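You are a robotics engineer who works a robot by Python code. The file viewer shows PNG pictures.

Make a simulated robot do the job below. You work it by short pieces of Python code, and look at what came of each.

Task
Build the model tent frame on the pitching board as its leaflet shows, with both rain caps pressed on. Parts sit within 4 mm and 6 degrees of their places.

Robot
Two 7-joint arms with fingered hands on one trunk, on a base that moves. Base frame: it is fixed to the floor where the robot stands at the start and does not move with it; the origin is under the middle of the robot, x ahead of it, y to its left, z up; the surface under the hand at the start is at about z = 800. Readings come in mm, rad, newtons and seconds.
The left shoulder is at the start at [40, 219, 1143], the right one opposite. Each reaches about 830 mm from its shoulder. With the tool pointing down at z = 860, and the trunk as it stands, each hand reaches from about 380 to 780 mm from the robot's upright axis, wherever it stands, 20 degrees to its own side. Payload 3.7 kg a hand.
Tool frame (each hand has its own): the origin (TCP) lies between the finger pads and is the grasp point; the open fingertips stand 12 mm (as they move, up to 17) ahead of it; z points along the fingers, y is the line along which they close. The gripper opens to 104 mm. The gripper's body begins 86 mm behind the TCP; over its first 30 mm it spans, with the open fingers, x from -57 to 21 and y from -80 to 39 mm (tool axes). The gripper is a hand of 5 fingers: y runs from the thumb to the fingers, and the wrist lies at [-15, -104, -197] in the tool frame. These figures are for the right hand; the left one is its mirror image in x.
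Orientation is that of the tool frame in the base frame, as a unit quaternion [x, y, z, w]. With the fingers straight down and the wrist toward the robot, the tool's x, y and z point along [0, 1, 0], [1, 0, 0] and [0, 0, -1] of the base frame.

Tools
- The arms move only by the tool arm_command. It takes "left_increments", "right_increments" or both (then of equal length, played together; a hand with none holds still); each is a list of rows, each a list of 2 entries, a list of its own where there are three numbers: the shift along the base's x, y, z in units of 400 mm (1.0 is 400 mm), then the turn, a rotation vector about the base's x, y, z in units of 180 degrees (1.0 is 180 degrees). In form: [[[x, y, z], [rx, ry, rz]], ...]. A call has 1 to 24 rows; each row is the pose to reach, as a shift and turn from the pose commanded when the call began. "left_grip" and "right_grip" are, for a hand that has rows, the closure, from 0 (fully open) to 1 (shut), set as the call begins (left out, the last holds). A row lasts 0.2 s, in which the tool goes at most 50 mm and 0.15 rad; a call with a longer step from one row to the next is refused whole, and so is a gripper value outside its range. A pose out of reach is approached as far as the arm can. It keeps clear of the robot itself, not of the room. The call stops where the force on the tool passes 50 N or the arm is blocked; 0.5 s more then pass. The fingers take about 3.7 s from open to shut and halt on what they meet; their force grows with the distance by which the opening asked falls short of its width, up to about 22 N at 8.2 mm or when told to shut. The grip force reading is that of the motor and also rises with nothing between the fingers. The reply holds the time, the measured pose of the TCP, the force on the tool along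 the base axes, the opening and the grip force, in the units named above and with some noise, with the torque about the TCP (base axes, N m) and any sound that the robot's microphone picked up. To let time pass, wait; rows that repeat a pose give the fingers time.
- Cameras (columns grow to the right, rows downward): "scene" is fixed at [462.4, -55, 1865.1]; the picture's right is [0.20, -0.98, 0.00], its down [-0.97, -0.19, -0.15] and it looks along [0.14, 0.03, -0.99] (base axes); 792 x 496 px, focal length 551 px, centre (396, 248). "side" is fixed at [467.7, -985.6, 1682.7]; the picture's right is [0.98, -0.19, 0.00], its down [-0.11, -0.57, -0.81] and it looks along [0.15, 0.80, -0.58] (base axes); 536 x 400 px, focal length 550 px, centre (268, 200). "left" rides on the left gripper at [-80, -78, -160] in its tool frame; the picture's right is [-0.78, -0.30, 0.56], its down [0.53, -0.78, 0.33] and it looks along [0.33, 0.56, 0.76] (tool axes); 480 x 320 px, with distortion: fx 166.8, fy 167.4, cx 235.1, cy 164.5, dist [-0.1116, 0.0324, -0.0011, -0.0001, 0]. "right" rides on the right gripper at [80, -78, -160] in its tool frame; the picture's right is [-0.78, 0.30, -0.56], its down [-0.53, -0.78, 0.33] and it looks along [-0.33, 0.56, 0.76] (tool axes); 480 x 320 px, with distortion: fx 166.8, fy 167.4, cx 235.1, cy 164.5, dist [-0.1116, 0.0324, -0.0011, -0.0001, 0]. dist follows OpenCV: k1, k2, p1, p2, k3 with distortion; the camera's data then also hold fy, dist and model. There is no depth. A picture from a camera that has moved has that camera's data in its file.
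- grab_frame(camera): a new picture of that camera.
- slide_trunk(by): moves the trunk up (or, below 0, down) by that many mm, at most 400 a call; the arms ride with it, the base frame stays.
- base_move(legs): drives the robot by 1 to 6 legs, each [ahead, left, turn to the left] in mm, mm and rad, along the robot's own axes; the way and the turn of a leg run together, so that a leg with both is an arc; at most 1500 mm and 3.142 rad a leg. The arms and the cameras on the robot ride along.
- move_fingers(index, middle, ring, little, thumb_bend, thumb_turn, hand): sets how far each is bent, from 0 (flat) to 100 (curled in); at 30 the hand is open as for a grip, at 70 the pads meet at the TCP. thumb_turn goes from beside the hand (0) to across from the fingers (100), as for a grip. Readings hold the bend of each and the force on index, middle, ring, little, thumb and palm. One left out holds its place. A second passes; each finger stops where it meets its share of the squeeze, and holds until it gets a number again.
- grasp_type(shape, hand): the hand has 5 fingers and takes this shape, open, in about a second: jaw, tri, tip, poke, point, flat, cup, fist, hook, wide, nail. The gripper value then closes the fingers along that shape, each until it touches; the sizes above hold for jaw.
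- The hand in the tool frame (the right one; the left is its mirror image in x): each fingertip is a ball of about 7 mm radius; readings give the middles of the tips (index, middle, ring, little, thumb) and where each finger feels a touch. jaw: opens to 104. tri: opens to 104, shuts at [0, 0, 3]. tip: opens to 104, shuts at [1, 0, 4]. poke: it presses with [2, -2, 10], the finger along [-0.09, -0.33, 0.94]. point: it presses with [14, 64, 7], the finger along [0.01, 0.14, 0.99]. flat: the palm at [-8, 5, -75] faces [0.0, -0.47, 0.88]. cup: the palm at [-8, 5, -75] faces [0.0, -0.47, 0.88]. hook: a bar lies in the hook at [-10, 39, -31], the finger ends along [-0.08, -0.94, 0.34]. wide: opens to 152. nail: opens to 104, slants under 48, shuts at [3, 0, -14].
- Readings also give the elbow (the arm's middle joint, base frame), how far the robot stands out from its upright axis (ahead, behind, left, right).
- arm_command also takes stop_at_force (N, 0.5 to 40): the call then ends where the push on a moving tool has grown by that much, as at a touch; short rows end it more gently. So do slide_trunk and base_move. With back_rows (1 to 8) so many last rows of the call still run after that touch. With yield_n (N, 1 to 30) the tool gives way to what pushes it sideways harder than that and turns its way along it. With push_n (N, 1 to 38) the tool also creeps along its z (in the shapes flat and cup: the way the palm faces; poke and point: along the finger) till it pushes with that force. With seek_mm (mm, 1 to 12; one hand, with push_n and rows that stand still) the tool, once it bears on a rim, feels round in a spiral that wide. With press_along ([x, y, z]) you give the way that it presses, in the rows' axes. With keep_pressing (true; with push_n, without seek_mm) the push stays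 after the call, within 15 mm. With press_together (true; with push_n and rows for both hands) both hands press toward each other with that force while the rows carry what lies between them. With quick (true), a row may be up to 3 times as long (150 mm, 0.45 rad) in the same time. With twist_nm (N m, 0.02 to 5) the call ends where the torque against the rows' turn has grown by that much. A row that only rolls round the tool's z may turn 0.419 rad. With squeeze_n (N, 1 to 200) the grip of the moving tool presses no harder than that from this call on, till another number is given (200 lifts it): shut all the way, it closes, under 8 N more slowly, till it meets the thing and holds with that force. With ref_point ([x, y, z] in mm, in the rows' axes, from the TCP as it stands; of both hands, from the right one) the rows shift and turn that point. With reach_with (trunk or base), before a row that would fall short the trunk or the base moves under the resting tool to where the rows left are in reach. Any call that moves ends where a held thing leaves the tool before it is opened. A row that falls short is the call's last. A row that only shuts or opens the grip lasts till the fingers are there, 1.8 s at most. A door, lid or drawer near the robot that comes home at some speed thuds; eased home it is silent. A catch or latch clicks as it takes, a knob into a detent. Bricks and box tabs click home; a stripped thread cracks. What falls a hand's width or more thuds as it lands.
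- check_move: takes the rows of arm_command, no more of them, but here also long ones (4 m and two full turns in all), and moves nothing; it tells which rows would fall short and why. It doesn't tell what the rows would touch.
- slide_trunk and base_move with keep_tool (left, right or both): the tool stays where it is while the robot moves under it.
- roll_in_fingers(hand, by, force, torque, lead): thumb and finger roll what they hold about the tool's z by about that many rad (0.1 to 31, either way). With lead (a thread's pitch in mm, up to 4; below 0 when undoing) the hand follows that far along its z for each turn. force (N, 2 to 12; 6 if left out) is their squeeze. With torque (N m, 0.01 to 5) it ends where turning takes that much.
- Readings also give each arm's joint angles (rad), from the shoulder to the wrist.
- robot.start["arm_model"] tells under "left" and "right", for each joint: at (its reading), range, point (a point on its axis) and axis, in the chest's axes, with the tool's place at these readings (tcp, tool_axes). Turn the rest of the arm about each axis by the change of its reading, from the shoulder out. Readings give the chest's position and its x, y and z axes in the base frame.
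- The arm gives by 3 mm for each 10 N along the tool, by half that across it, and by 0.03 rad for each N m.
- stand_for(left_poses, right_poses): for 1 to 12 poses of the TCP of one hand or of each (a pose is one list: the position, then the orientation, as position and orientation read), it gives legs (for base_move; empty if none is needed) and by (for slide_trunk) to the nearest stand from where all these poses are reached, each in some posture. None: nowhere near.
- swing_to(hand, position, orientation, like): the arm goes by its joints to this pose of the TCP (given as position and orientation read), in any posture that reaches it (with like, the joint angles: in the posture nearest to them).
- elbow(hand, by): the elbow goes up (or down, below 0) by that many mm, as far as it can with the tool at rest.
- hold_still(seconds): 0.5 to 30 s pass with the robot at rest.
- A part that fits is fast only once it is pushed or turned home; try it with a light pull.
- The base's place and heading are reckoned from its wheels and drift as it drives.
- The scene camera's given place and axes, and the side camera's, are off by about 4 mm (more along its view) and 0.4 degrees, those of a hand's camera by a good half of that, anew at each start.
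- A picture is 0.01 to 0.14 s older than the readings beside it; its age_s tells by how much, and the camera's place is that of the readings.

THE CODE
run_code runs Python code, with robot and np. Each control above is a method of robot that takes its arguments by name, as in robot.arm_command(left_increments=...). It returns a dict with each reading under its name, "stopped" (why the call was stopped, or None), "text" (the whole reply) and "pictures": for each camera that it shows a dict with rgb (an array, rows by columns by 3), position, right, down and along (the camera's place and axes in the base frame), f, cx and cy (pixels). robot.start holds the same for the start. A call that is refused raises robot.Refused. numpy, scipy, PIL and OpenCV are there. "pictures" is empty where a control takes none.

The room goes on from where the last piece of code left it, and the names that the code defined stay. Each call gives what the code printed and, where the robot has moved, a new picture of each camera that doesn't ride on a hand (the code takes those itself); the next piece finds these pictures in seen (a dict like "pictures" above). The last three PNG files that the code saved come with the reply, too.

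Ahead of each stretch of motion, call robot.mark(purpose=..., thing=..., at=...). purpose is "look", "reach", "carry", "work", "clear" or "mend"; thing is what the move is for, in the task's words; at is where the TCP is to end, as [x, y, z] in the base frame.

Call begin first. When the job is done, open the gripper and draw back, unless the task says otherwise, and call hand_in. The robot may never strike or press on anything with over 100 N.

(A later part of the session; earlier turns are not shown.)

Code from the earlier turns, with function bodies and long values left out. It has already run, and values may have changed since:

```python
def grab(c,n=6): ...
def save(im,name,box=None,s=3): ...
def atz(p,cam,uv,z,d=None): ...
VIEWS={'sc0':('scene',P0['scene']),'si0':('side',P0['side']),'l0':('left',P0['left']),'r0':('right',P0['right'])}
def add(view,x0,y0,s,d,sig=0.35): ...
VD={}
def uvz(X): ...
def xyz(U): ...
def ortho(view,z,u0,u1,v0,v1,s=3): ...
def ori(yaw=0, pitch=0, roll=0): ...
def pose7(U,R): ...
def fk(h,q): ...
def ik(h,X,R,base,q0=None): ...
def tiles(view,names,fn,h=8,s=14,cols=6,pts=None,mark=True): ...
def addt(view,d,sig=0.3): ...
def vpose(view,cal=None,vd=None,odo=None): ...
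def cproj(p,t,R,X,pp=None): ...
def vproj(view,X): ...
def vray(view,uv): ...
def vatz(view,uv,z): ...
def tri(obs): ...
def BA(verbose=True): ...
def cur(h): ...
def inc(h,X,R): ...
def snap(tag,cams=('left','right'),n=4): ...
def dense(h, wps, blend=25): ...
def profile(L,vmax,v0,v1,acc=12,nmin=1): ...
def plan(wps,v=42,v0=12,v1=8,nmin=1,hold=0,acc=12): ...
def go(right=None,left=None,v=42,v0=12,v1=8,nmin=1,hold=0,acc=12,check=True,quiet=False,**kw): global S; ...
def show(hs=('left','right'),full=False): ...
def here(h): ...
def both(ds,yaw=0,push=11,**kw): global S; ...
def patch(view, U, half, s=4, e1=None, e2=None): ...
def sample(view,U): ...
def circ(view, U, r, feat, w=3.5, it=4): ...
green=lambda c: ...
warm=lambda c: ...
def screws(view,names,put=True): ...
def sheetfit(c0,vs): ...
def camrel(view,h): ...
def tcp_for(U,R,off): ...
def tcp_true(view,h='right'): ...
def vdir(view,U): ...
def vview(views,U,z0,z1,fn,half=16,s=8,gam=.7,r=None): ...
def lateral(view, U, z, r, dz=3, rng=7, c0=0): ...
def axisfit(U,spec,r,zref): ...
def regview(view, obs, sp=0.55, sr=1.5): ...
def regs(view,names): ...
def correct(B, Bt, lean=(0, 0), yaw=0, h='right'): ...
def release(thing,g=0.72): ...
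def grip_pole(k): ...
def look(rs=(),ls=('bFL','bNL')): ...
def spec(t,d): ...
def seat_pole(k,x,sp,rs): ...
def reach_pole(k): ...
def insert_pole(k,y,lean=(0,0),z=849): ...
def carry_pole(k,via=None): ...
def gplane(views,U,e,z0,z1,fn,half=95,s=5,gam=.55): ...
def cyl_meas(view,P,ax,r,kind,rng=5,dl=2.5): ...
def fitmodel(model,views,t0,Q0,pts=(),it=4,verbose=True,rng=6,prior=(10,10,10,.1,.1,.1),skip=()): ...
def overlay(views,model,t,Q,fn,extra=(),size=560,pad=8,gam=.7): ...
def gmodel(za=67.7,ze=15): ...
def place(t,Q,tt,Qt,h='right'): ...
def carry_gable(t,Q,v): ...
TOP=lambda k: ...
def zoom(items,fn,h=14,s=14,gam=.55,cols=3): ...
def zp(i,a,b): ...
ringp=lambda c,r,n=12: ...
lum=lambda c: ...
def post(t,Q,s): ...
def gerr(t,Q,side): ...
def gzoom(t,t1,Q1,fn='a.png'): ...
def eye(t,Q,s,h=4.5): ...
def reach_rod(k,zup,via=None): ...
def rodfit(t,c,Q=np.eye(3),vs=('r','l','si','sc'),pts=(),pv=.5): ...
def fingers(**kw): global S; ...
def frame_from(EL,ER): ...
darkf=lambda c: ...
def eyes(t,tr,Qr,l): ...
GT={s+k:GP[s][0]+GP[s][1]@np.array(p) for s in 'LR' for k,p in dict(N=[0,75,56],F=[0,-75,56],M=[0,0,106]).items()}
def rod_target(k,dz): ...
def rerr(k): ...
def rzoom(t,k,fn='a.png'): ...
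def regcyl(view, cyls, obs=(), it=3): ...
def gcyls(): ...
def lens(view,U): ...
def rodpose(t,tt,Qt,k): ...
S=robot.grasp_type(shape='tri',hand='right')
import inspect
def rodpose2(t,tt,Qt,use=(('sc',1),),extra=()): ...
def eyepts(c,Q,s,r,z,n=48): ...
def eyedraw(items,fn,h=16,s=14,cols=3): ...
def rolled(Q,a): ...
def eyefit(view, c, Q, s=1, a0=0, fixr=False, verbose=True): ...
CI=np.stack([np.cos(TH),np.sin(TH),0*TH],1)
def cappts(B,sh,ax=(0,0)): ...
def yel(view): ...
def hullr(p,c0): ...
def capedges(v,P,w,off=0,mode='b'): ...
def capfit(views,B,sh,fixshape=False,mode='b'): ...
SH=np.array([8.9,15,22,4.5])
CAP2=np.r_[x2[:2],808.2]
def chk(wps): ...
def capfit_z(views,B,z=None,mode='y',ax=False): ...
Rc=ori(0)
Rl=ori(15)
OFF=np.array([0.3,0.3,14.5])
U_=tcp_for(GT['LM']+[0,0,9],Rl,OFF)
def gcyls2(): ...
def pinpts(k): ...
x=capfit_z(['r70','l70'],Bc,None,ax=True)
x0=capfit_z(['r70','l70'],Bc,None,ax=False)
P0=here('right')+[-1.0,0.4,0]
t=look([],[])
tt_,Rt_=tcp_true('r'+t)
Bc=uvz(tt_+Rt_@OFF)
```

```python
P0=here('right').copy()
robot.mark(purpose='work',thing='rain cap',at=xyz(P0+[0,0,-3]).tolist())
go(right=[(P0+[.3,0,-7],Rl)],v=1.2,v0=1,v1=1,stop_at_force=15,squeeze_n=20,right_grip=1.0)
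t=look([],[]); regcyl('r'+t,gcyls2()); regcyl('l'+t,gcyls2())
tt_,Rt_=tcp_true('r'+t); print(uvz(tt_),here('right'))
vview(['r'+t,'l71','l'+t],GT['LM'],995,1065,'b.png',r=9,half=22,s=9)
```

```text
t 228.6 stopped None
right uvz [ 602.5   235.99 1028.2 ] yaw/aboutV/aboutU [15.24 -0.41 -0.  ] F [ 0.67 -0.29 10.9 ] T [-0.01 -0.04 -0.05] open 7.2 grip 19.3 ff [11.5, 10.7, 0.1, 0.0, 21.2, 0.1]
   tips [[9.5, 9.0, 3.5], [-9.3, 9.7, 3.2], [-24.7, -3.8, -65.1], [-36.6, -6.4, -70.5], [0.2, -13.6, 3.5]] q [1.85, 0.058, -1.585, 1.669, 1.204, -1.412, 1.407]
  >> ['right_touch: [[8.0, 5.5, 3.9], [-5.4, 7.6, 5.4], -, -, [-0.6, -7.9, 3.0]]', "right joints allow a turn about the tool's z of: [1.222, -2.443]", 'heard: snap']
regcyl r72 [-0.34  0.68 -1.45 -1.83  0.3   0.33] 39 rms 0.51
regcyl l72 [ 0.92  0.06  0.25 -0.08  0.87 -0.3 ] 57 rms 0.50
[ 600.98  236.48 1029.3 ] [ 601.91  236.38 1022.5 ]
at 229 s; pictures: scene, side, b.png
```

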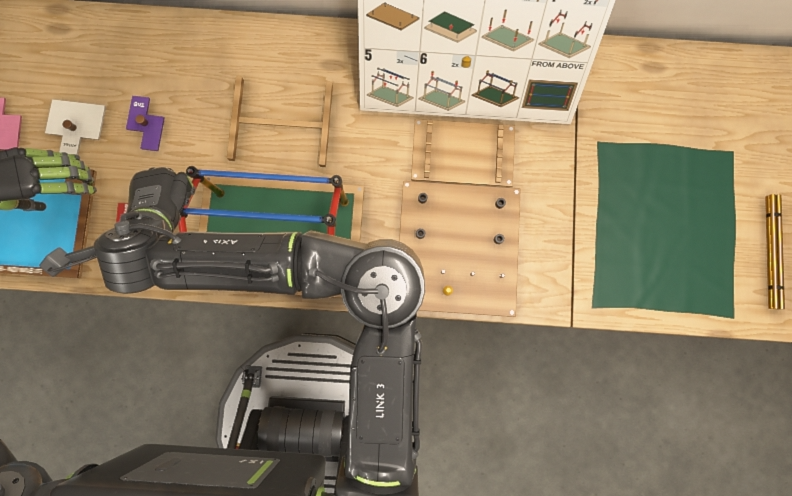

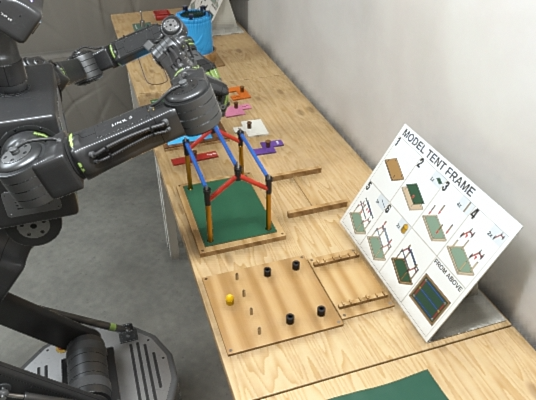

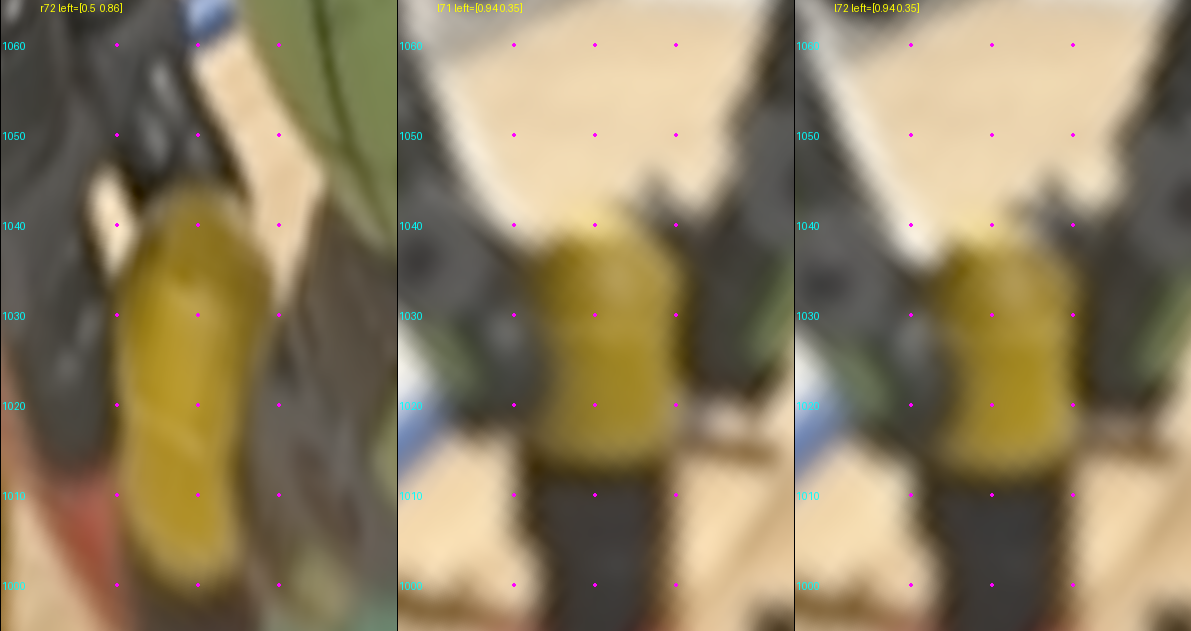

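```python
P0=here('right').copy()
robot.mark(purpose='work',thing='rain cap',at=xyz(P0+[0,0,8]).tolist())
go(right=[(P0+[0,0,8],Rl)],v=2.5,v0=2.5,v1=1.5)
t=look([],[]); regcyl('r'+t,gcyls2()); VD['l'+t]=VD['l72'].copy(); regcyl('l'+t,gcyls2())
tt_,Rt_=tcp_true('r'+t); print(uvz(tt_),here('right'))
vview(['r'+t,'l72','l'+t],GT['LM'],985,1055,'b.png',r=9,half=22,s=9)
A_=VIEWS['l72'][1]['rgb'].astype(float);B_=VIEWS['l'+t][1]['rgb'].astype(float)
uv=vproj('l'+t,xyz(GT['LM'])).astype(int); print(uv)
save(np.hstack([x[uv[1]-60:uv[1]+100,uv[0]-50:uv[0]+110] for x in(B_,128+2*(B_-A_))]),'a.png',(0,0,320,160),4)
```

```text
t 229.6 stopped None
right uvz [ 601.57  235.   1029.  ] yaw/aboutV/aboutU [15.24  0.03 -0.16] F [-0.08 -0.59  1.7 ] T [-0.01 -0.03  0.02] open 7.2 grip 20.0 ff [13.5, 10.3, 0.0, 0.1, 20.3, 0.0]
   tips [[9.7, 9.8, 3.7], [-9.3, 9.7, 3.2], [-24.7, -3.8, -65.1], [-36.6, -6.4, -70.5], [0.2, -13.6, 3.5]] q [1.852, 0.054, -1.58, 1.663, 1.215, -1.417, 1.398]
  >> ['right_touch: [[7.3, 7.2, 4.2], [-5.3, 6.1, 6.4], -, -, [-1.0, -8.4, 3.1]]', "right joints allow a turn about the tool's z of: [1.222, -2.443]"]
regcyl r73 [ 0.64  0.76 -1.1  -1.54  1.71  0.22] 39 rms 0.42
regcyl l73 [ 0.59  0.34  0.14 -0.01  1.53 -0.08] 57 rms 0.51
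[ 600.93  236.8  1030.22] [ 601.91  236.38 1030.5 ]
[244  77]
at 230 s; pictures: scene, side, b.png, a.png
```

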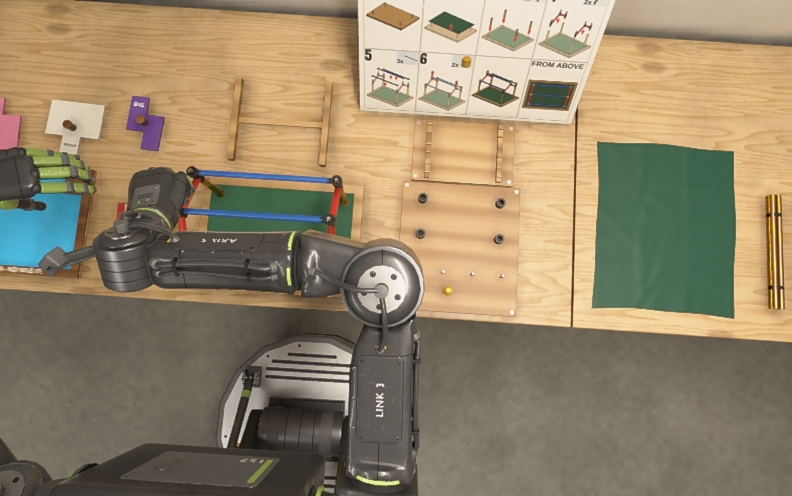

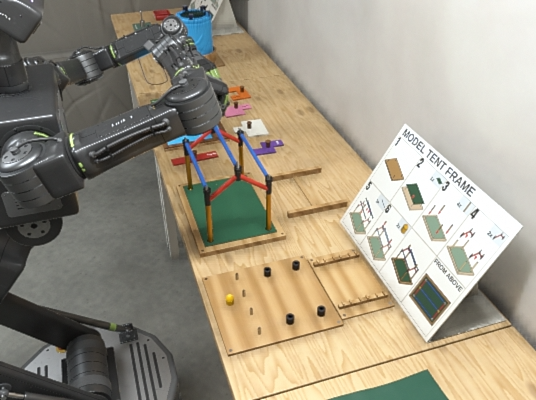

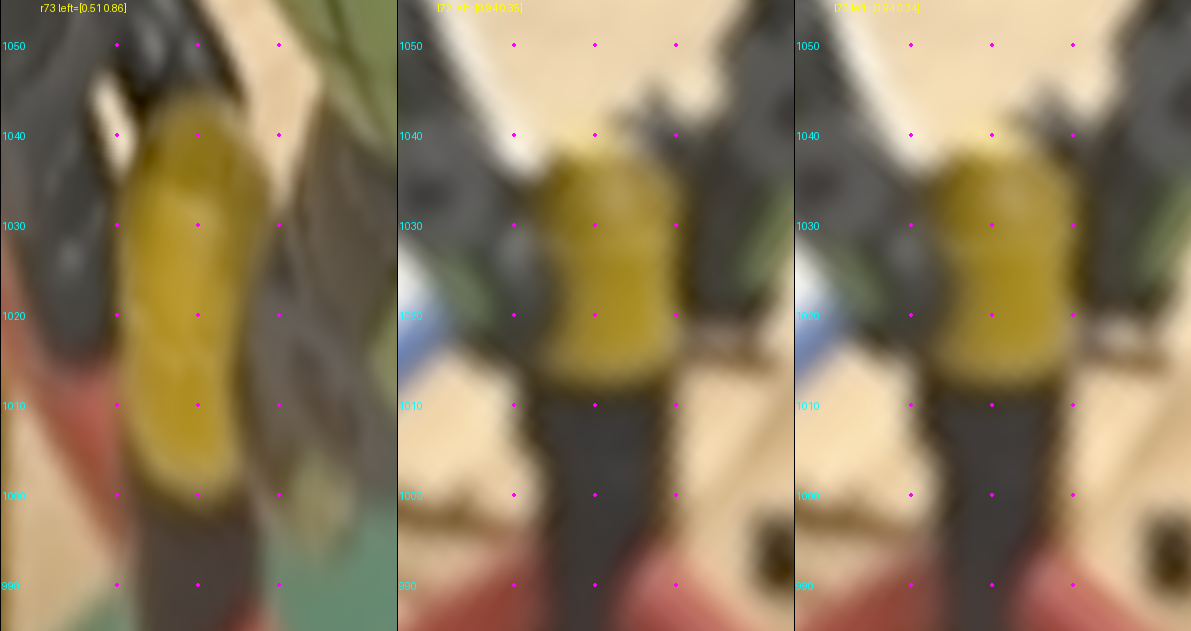

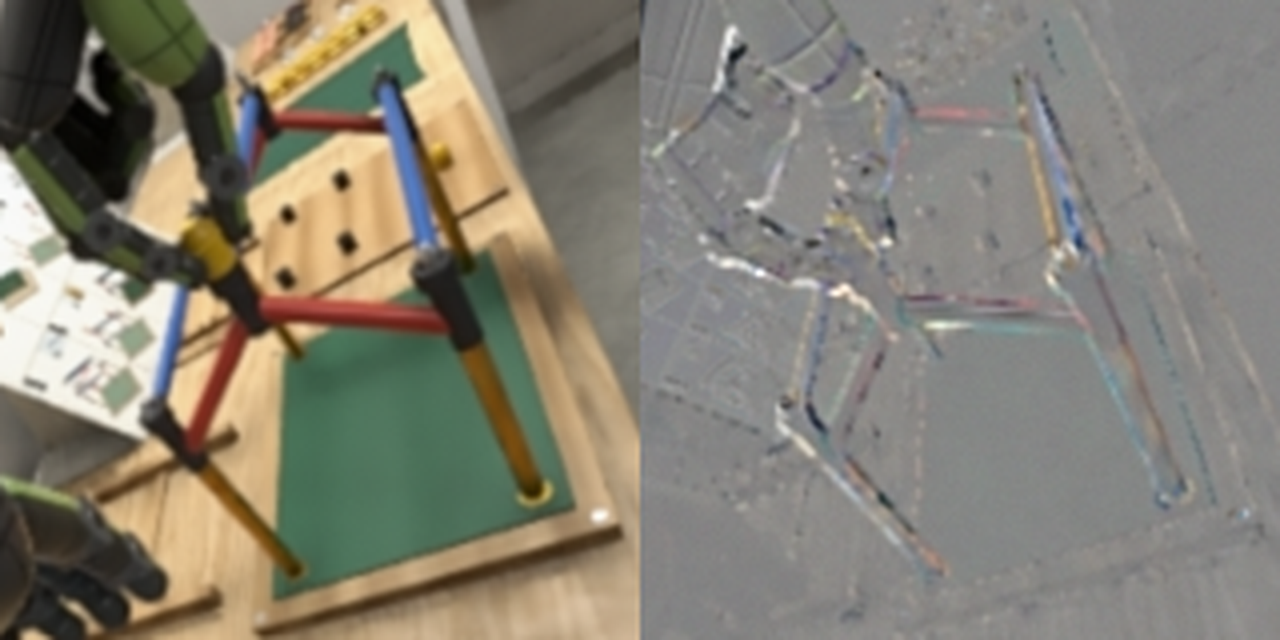

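```python
P0=here('right').copy()
go(right=[(P0+[0,0,3],Rl)],v=1.5,v0=1.5,v1=1.5)
t=look([],[]); regcyl('r'+t,gcyls2())
VIEWS['l'+t+'b']=(VIEWS['l73'][0],dict(VIEWS['l73'][1],rgb=VIEWS['l'+t][1]['rgb'])); VD['l'+t+'b']=VD['l73'].copy()
vview(['r'+t,'l73','l'+t+'b'],GT['LM'],985,1055,'b.png',r=9,half=22,s=9)
A_=VIEWS['l73'][1]['rgb'].astype(float);B_=VIEWS['l'+t][1]['rgb'].astype(float)
save(np.hstack([x[uv[1]-60:uv[1]+100,uv[0]-50:uv[0]+110] for x in(B_,128+2*(B_-A_))]),'a.png',(0,0,320,160),4)
```

```text
t 230.5 stopped None
right uvz [ 601.19  234.45 1031.6 ] yaw/aboutV/aboutU [15.24  0.03 -0.16] F [ 0.   0.  -1.1] T [ 0.01 -0.01  0.05] open 6.7 grip 19.9 ff [13.1, 9.4, 0.0, 0.1, 19.5, 0.1]
   tips [[9.7, 9.8, 3.7], [-9.3, 9.7, 3.2], [-24.7, -3.8, -65.1], [-36.6, -6.4, -70.5], [0.7, -12.7, 3.1]] q [1.855, 0.058, -1.574, 1.667, 1.218, -1.422, 1.396]
  >> ['right_touch: [[6.8, 6.9, 4.3], [-6.3, 5.8, 5.0], -, -, [-0.2, -8.9, 2.7]]', "right joints allow a turn about the tool's z of: [1.222, -2.443]"]
regcyl r74 [-0.82 -0.37 -1.47 -1.88  0.46  0.95] 40 rms 0.74
at 231 s; pictures: scene, side, b.png, a.png
```

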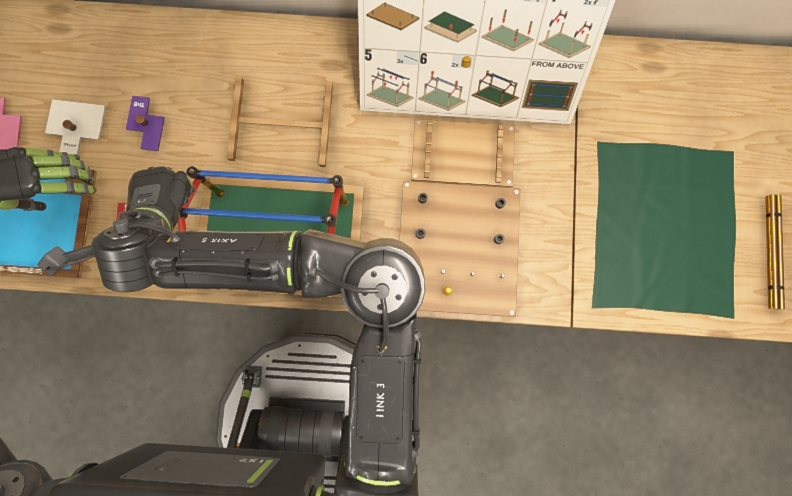

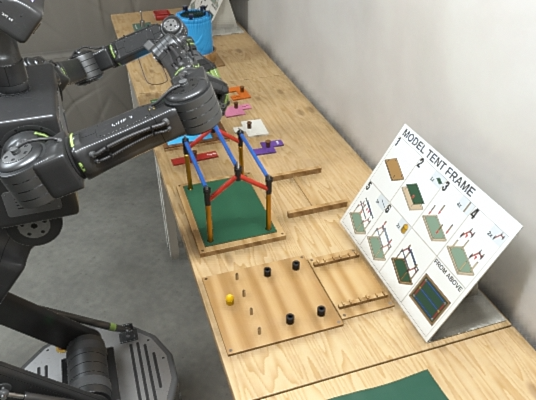

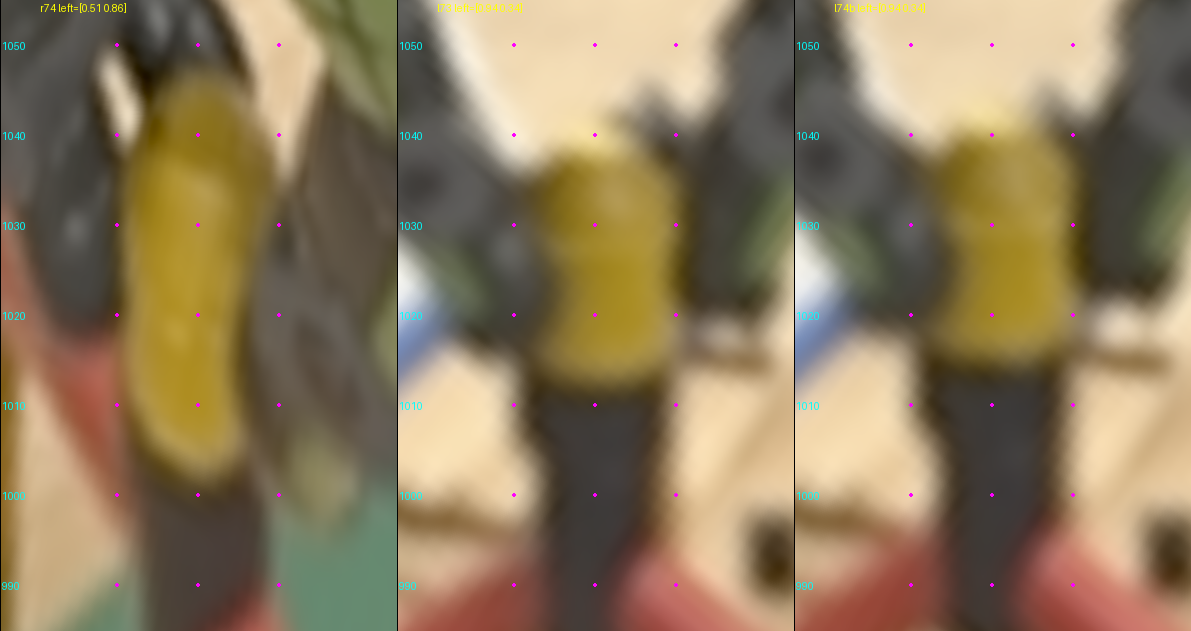

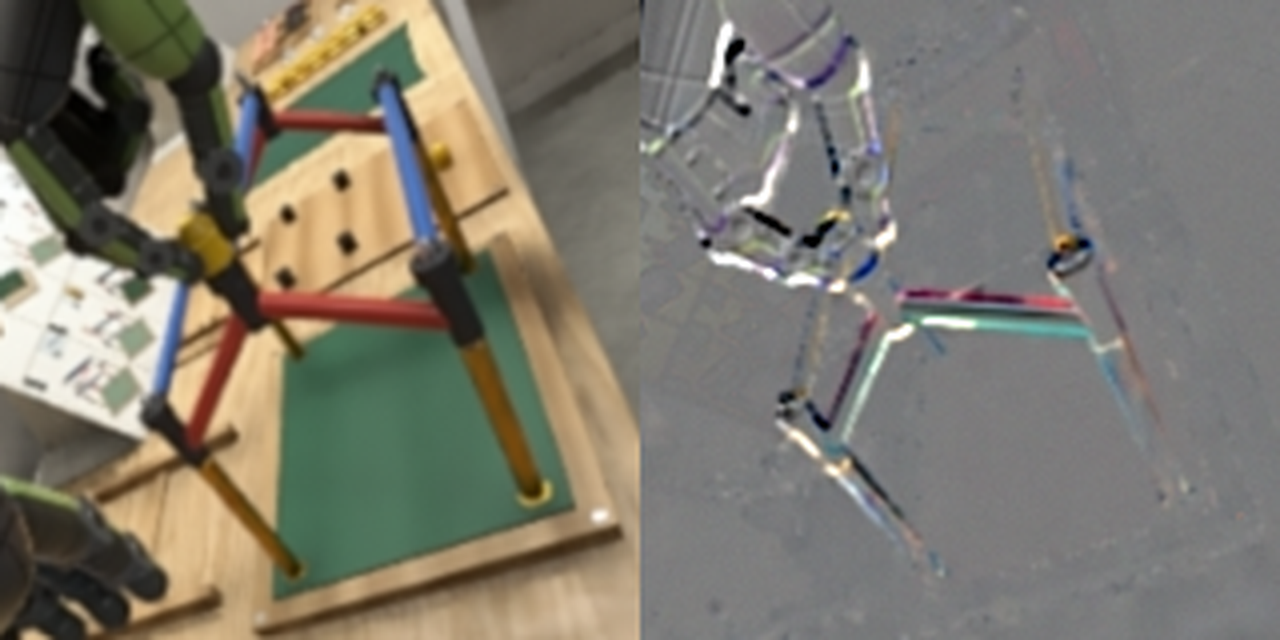

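```python
P0=here('right').copy()
robot.mark(purpose='work',thing='rain cap',at=xyz(P0+[0,0,-6]).tolist())
go(right=[(P0+[0.4,0,-6],Rl)],v=2.5,v0=2.5,v1=1.5)
release('rain cap',0.74); print(S['right_finger forces'],S['right_opening'])
t=look([],[]); x=capfit_z(['si'+t,'sc'+t],CAP2+[0,0,.4],808.6)
A_=VIEWS['l73'][1]['rgb'].astype(float);B_=VIEWS['l'+t][1]['rgb'].astype(float)
save(np.hstack([x_[uv[1]-60:uv[1]+100,uv[0]-50:uv[0]+110] for x_ in(B_,128+2*(B_-A_))]),'a.png',(0,0,320,160),4)
```

```text
t 231.4 stopped None
right uvz [ 603.68  235.73 1029.9 ] yaw/aboutV/aboutU [15.4  -0.25  0.03] F [-0.14 -0.28  5.2 ] T [ 0.03 -0.05  0.05] open 7.0 grip 20.1 ff [13.2, 10.1, 0.1, 0.0, 20.5, 0.1]
   tips [[9.7, 9.8, 3.7], [-9.3, 9.7, 3.2], [-24.7, -3.8, -65.1], [-36.6, -6.4, -70.5], [0.7, -12.7, 3.1]] q [1.861, 0.056, -1.592, 1.665, 1.218, -1.405, 1.405]
  >> ['right_touch: [[6.8, 6.6, 4.1], [-5.7, 6.5, 6.0], -, -, [0.3, -8.5, 3.0]]', "right joints allow a turn about the tool's z of: [1.222, -2.443]"]
  >> ['left_mean force: [-0.01, -0.01, 0.16]', 'right_mean force: [-0.17, -0.05, 0.56]', "right joints allow a turn about the tool's z of: [1.222, -2.443]"]
[0.0, 0.0, 0.0, 0.1, 0.0, 0.0] 26.9
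cap [ 519.8  -211.91  808.6    -0.      0.  ] rms 0.20
at 233 s; pictures: scene, side, a.png
```

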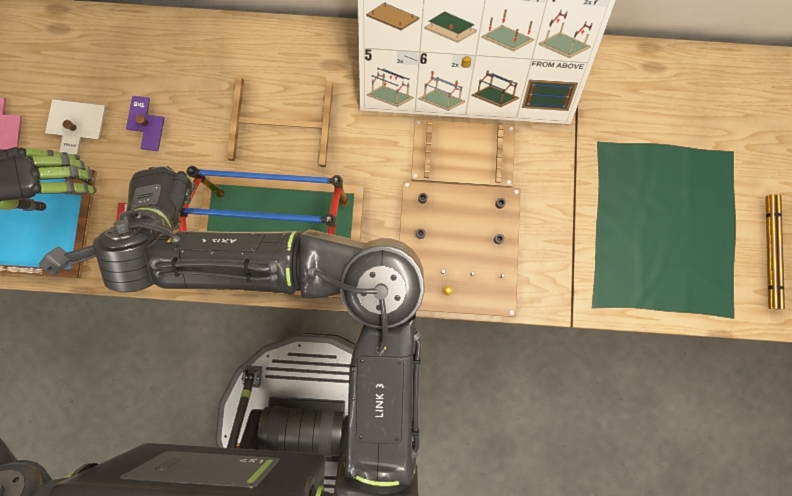

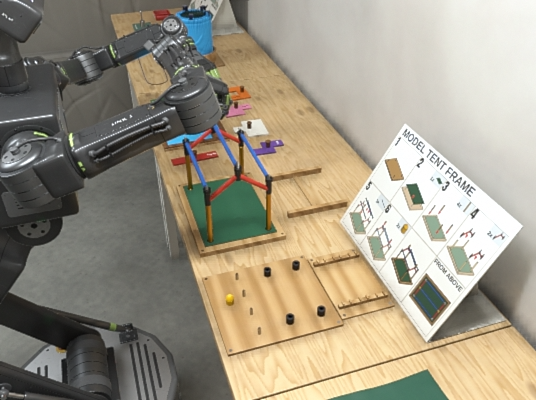

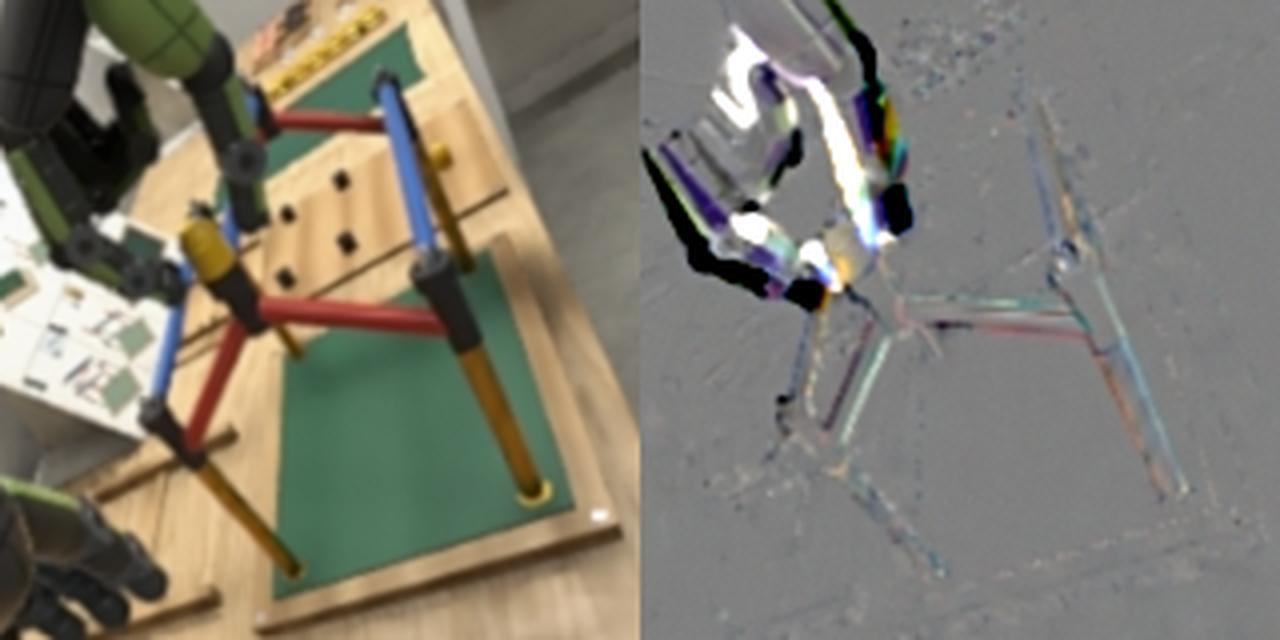

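```python
CAP2=np.array([519.8,-211.8,808.2]); Rc=ori(66)
TC=tcp_for(CAP2,Rc,[0,0.3,13.4])
P0=here('right').copy()
print(chk([(P0+[0,0,50],Rl),([545,-150,1070],ori(50)),(TC+[0,0,70],Rc),(TC,Rc),(TC+[0,0,70],Rc),([570,-110,1070],ori(30)),(GT['RM']+[0,0,25],Rl),(GT['RM']+[0,0,-10],Rl)]))
robot.mark(purpose='reach',thing='rain cap',at=xyz(TC).tolist())
go(right=[(P0+[0,0,55],Rl,25),(np.array([535,-170,1072.]),ori(52),90),(TC+[0,0,70],Rc,30),(TC+[0,0,26],Rc)],v=44,v0=8,v1=6)
t=look(['tNL','bNR','tNR'],[])
x=capfit_z(['si'+t,'r'+t],np.r_[CAP2[:2],808.6],808.6)
tt_,Rt_=tcp_true('r'+t); print(uvz(tt_),here('right'), Rt_.T@(xyz(x[:3])-tt_),'peg',Rt_.T@(xyz([553.4,-200.7,825])-tt_))
zoom([(v+t,list(cappts(x[:3],SH)[::4])) for v in('r','si')],'a.png',h=40,s=7,cols=3)
```

```text
every row is in reach
t 238.1 stopped None
right uvz [ 519.49 -212.27  845.8 ] yaw/aboutV/aboutU [66.3  0.   0. ] F [-0.18  0.93 -0.9 ] T [-0.03  0.01 -0.01] open 26.9 grip 0.1 ff [0.0, 0.1, 0.0, 0.0, 0.1, 0.0]
   tips [[8.8, 19.7, 3.6], [-9.6, 21.0, 3.4], [-24.9, -7.3, -54.6], [-35.6, -8.1, -61.7], [-0.7, -22.6, 3.2]] q [1.223, 1.506, -1.532, 1.936, 1.983, -0.846, -0.977]
  >> ["right joints allow a turn about the tool's z of: [2.967, -2.793]"]
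  r76 tNL [-0.66  0.9 ]  r76 bNR [-0.13  1.63]reg r76 [ 0.21  0.54  0.3  -1.22  0.33 -0.47] [ 0.8  0.1 -0.7  0.5]
cap [ 519.05 -212.33  808.6    -0.     -0.  ] rms 0.49
[ 518.49 -215.41  845.99] [ 519.68 -212.07  847.6 ] [ 0.74  3.06 37.39] peg [-26.02  27.54  20.98]
at 238 s; pictures: scene, side, a.png
```

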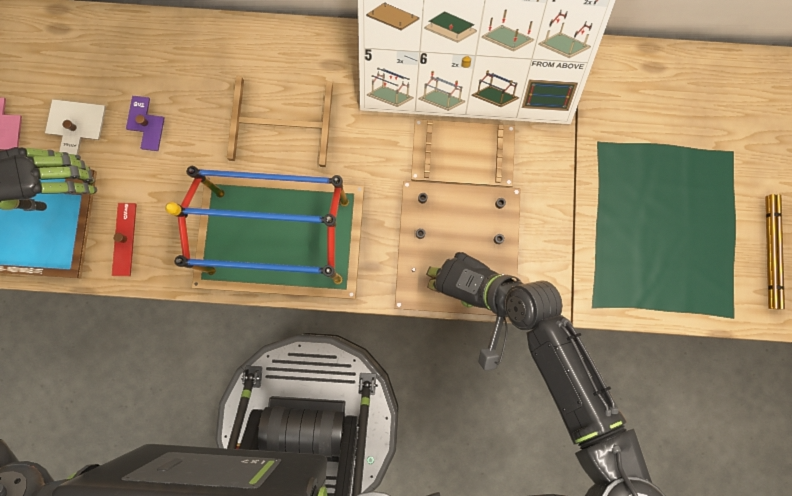

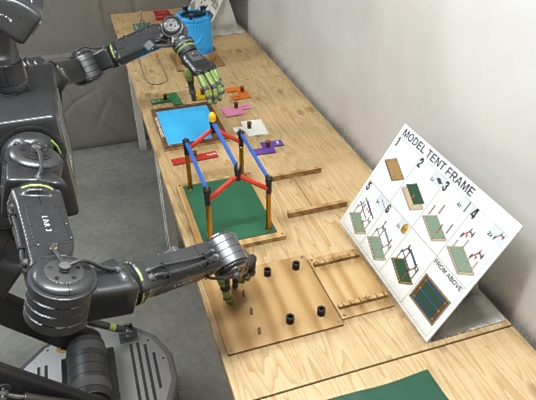

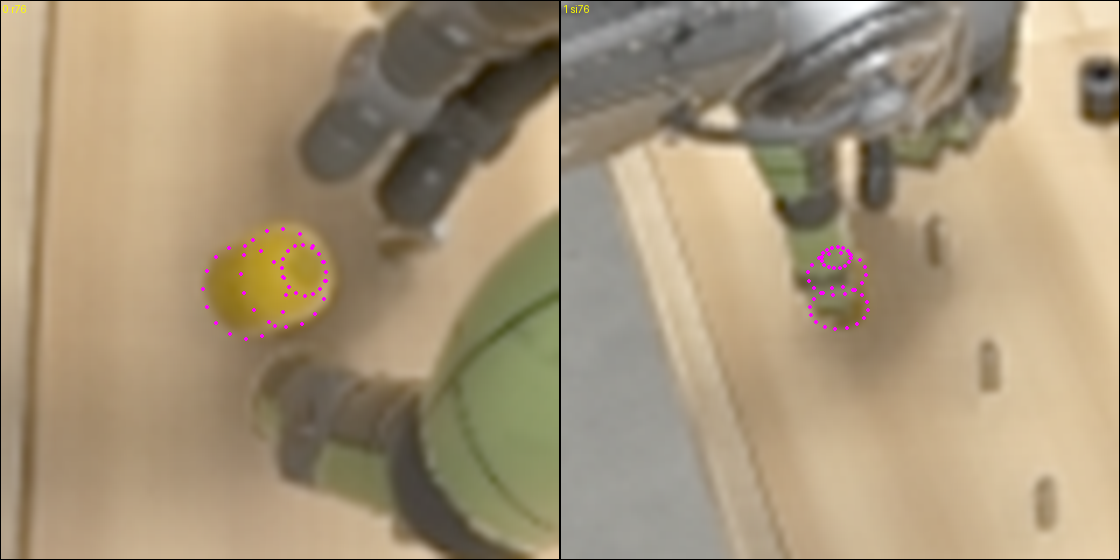

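```python
TC2=TC+uvz(Rc@[0.6,2.3,0])+[0,0,0.2]
go(right=[(TC2+[0,0,18],Rc,4),(TC2,Rc)],v=8,v0=6,v1=3,stop_at_force=4)
if not S['stopped'] and max(S['right_finger forces'])<.6:
    go(right=[(here('right'),None)],nmin=1,right_grip=1.0,squeeze_n=10,check=False)
t=look([],[])
tt_,Rt_=tcp_true('r'+t); Bc=uvz(tt_+Rt_@OFF)
t69,R69=tcp_true('r69')
zoom([('r'+t,list(cappts(Bc,SH)[::4])),('r69',list(cappts(uvz(t69+R69@OFF),SH)[::4])),('sc'+t,pinpts('RM')),('si'+t,pinpts('RM'))],'a.png',h=20,s=12,cols=2)
```

```text
t 239.5 stopped None
right uvz [ 519.44 -209.64  820.8 ] yaw/aboutV/aboutU [66.3  0.   0. ] F [-0.38 -0.56  0.8 ] T [0.03 0.01 0.  ] open 26.9 grip 0.1 ff [0.1, 0.1, 0.0, 0.0, 0.1, 0.1]
   tips [[8.8, 19.7, 3.6], [-9.6, 21.0, 3.4], [-24.9, -7.3, -54.6], [-35.6, -8.1, -61.7], [-0.7, -22.6, 3.2]] q [1.175, 1.475, -1.557, 1.915, 1.97, -0.782, -1.002]
  >> ["right joints allow a turn about the tool's z of: [0.524, -2.793]"]
t 241.0 stopped None
right uvz [ 520.06 -209.52  821.1 ] yaw/aboutV/aboutU [66.3  0.   0. ] F [ 0.22 -0.63  0.6 ] T [-0.01  0.    0.01] open 12.4 grip 9.7 ff [3.7, 4.1, 0.0, 0.0, 7.9, 0.1]
   tips [[8.7, 9.2, 4.5], [-9.2, 11.9, 3.8], [-24.2, -6.9, -61.2], [-36.2, -7.3, -66.6], [-0.5, -13.7, 1.5]] q [1.173, 1.475, -1.559, 1.915, 1.969, -0.78, -1.004]
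  >> ['left_mean force: [0.04, 0.01, 0.01]', 'right_mean force: [-0.01, 0.39, 0.22]', 'right_touch: [[5.8, 6.5, 3.5], [-5.8, 7.9, 2.8], -, -, [-1.3, -7.5, 1.8]]', "right joints allow a turn about the tool's z of: [0.524, -2.793]"]
at 241 s; pictures: scene, side, a.png
```

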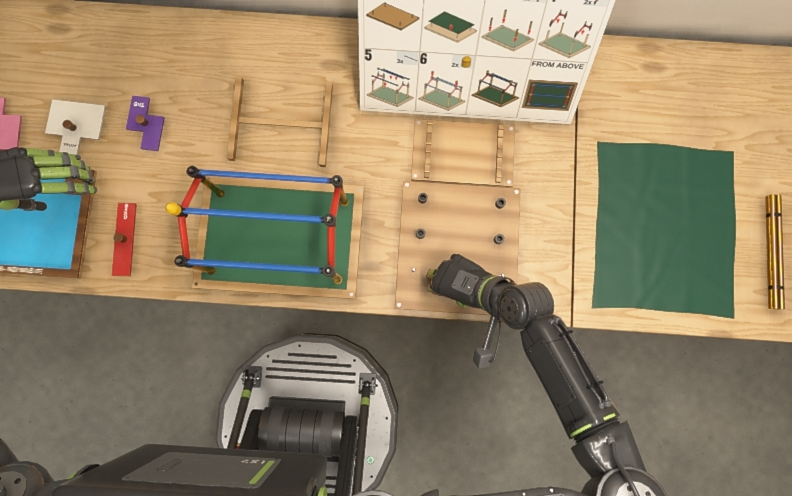

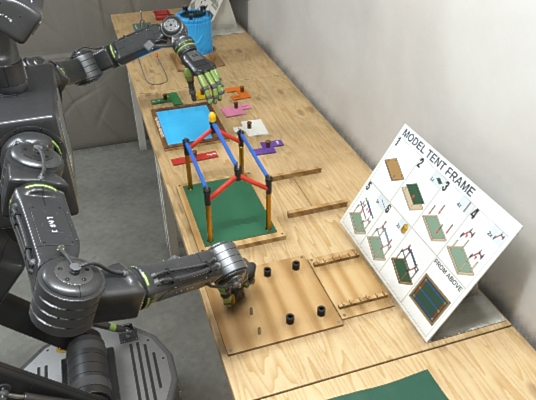

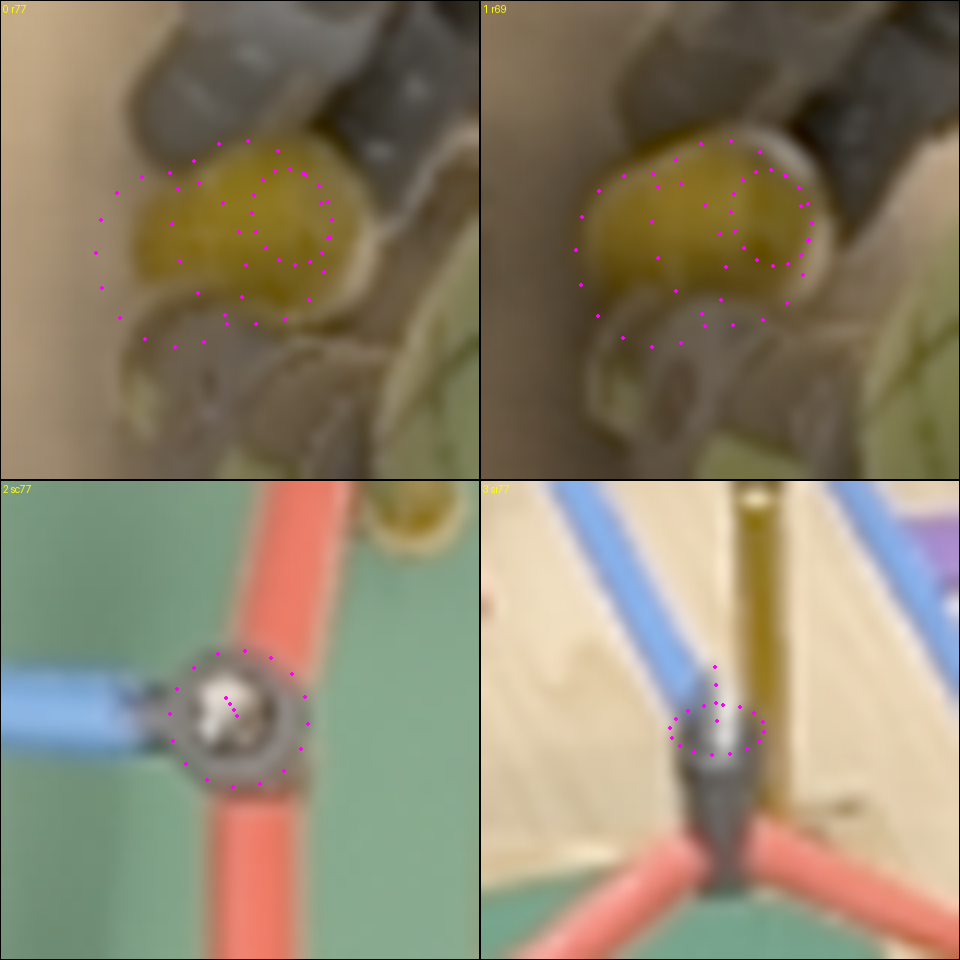

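```python
Rr=ori(-6); OFF2=np.array([-0.7,0.9,12.4])
U_=tcp_for(GT['RM']+[0,0.4,9],Rr,OFF2)
P0=here('right').copy()
print(chk([(P0+[0,0,50],Rc),([560,-150,1072],ori(20)),(U_+[0,-5,22],Rr),(U_,Rr),(U_+[0,0,-35],Rr)]))
robot.mark(purpose='carry',thing='rain cap',at=xyz(U_+[0,0,-23]).tolist())
go(right=[(P0+[0,0,45],Rc,20),(np.array([560,-150,1072.]),ori(20),90),(U_+[0,-5,22],Rr,22),(U_,Rr)],v=42,v0=6,v1=6,acc=10)
t=look([],[]); regcyl('r'+t,gcyls2()); regcyl('l'+t,gcyls2())
tt_,Rt_=tcp_true('r'+t); Bc=uvz(tt_+Rt_@OFF2); print(uvz(tt_),here('right'),'cap bottom - tip',Bc-GT['RM'])
zoom([(v+t,list(cappts(Bc,SH)[::4])+pinpts('RM')) for v in('r','l','si','sc')],'a.png',h=24,s=11,cols=2)
vview(['r'+t,'l'+t,'si'+t],GT['RM'],995,1070,'b.png',r=9,half=20,s=9)
```

```text
every row is in reach
t 245.3 stopped None
right uvz [ 600.18   -5.22 1050.2 ] yaw/aboutV/aboutU [-5.65  0.16  0.16] F [-0.85  0.42 -0.7 ] T [ 0.01 -0.03 -0.01] open 9.5 grip 10.0 ff [3.9, 4.7, 0.0, 0.0, 8.2, 0.0]
   tips [[8.7, 9.2, 4.5], [-9.2, 11.9, 3.8], [-24.9, -4.6, -65.6], [-37.4, -5.4, -70.9], [-0.5, -13.9, 2.6]] q [1.728, 0.696, -1.356, 2.112, 1.187, -1.723, 1.442]
  >> ['right_touch: [[5.9, 7.3, 4.2], [-5.7, 9.1, 4.4], -, -, [-0.9, -8.6, 2.5]]', "right joints allow a turn about the tool's z of: [2.269, -3.84]"]
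regcyl r78 [ 1.15 -0.62 -1.12  1.25 -0.28  0.06] 55 rms 0.65
regcyl l78 [ 0.27  0.12 -0.48 -0.12  0.17 -0.8 ] 62 rms 0.60
[ 599.61   -3.62 1051.98] [ 601.95   -3.78 1052.4 ] cap bottom - tip [-2.36  0.62  8.57]
at 245 s; pictures: scene, side, a.png, b.png
```

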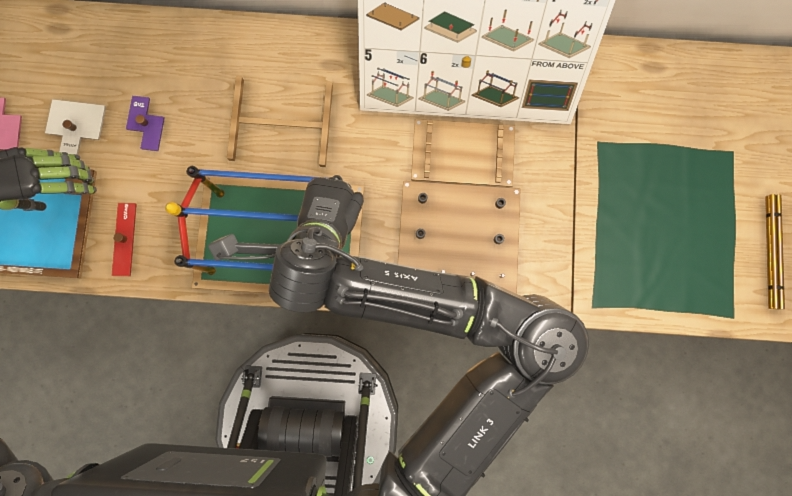

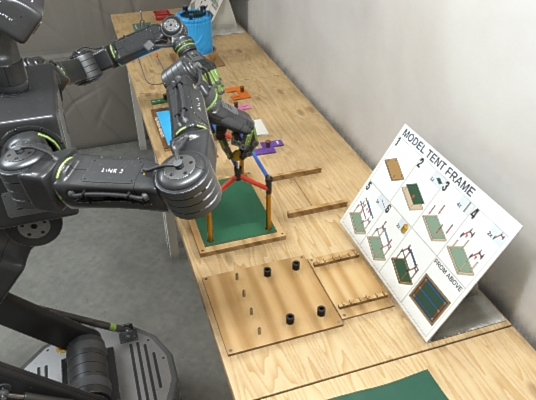

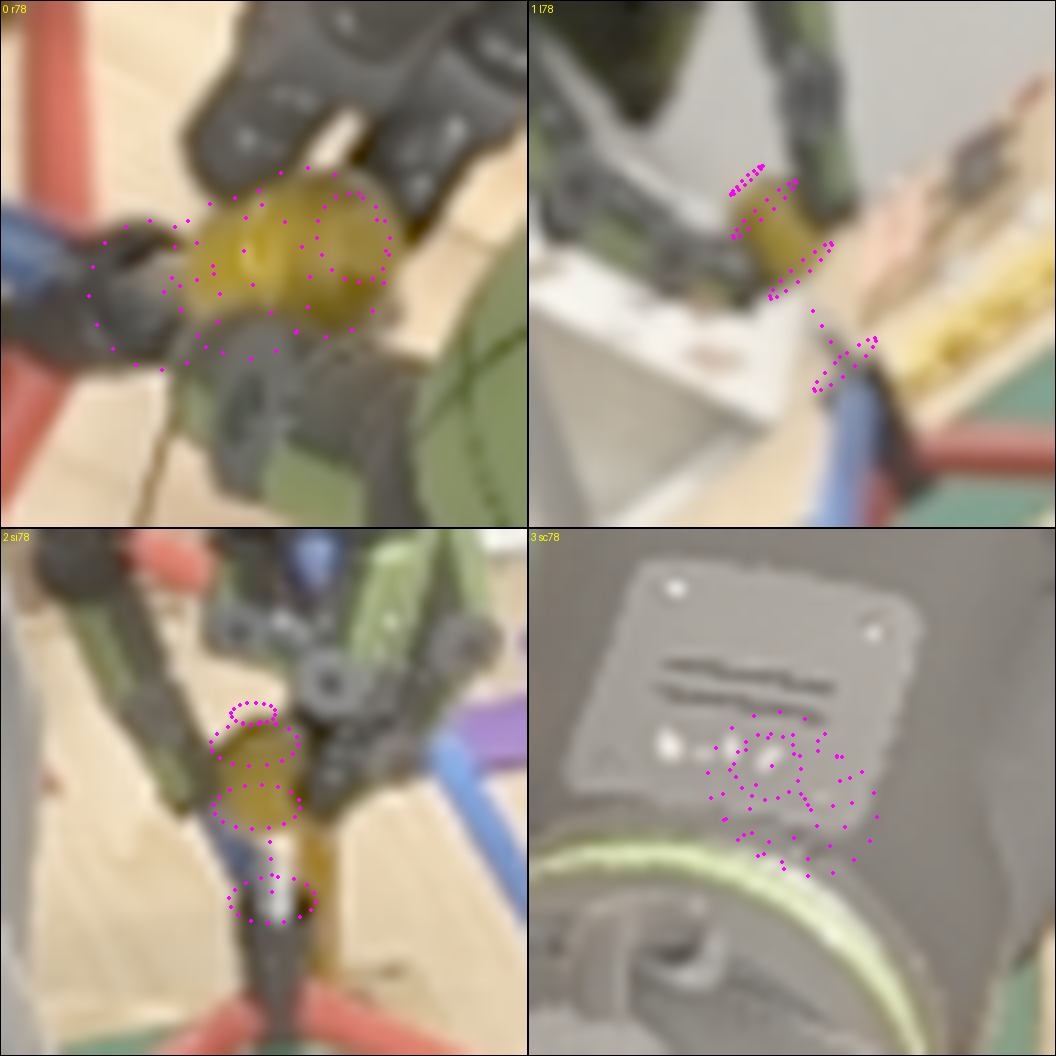

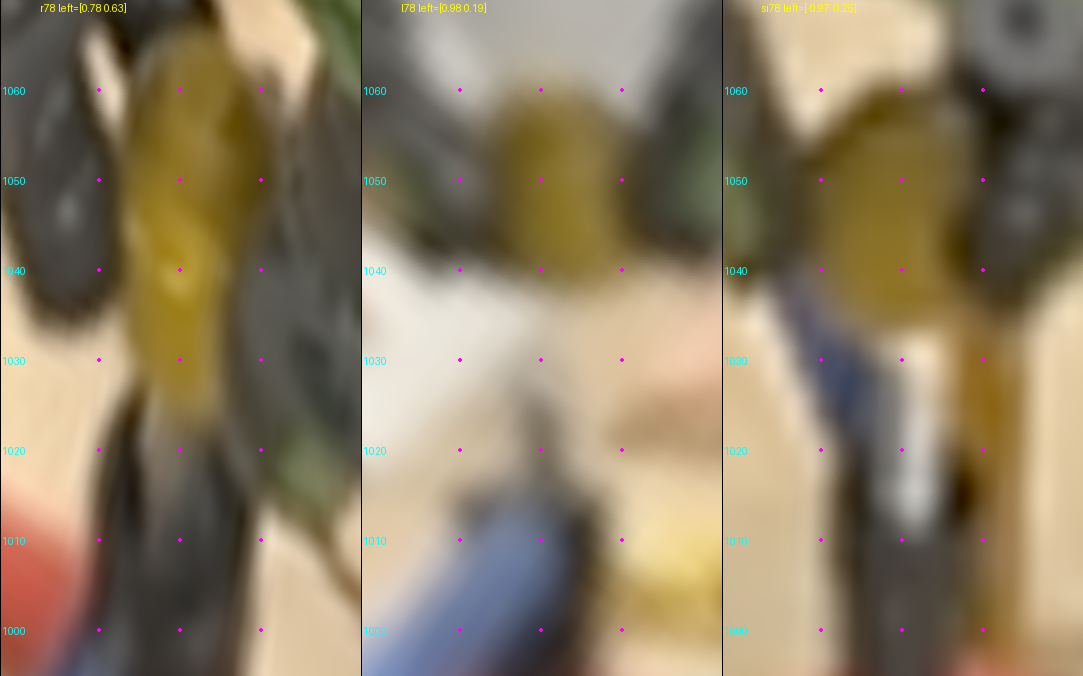

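```python
P0=here('right')+[1.9,1.3,-7]
go(right=[(P0,Rr)],v=4,v0=4,v1=3)
t=look([],[]); regcyl('r'+t,gcyls2()); regcyl('l'+t,gcyls2())
tt_,Rt_=tcp_true('r'+t); Bc=uvz(tt_+Rt_@OFF2); print(uvz(tt_),here('right'),'cap bottom - tip',Bc-GT['RM'])
vview(['r'+t,'l'+t,'si'+t],GT['RM'],995,1065,'b.png',r=9,half=20,s=9)
```

```text
t 246.2 stopped None
right uvz [ 603.99   -3.11 1045.  ] yaw/aboutV/aboutU [-5.65  0.16  0.16] F [ 0.12 -0.62 -0.2 ] T [-0.06  0.03  0.03] open 10.9 grip 7.3 ff [3.3, 5.0, 0.0, 0.0, 7.2, 0.1]
   tips [[8.7, 10.4, 4.1], [-9.2, 11.9, 3.8], [-25.9, -4.1, -65.2], [-37.4, -5.4, -70.9], [-1.1, -13.3, 1.8]] q [1.716, 0.691, -1.365, 2.103, 1.171, -1.714, 1.438]
  >> ['right_touch: [[5.3, 7.2, 3.7], [-6.1, 8.7, 3.5], -, -, [-2.8, -7.3, 3.5]]', "right joints allow a turn about the tool's z of: [2.269, -3.84]"]
regcyl r79 [ 1.21 -0.09 -1.39  0.89 -0.32  0.4 ] 55 rms 0.71
regcyl l79 [ 0.3   0.16 -0.47 -0.14  0.22 -0.81] 62 rms 0.59
[ 602.77   -2.54 1046.88] [ 603.85   -2.48 1045.4 ] cap bottom - tip [0.8  1.67 3.48]
at 246 s; pictures: scene, side, b.png
```

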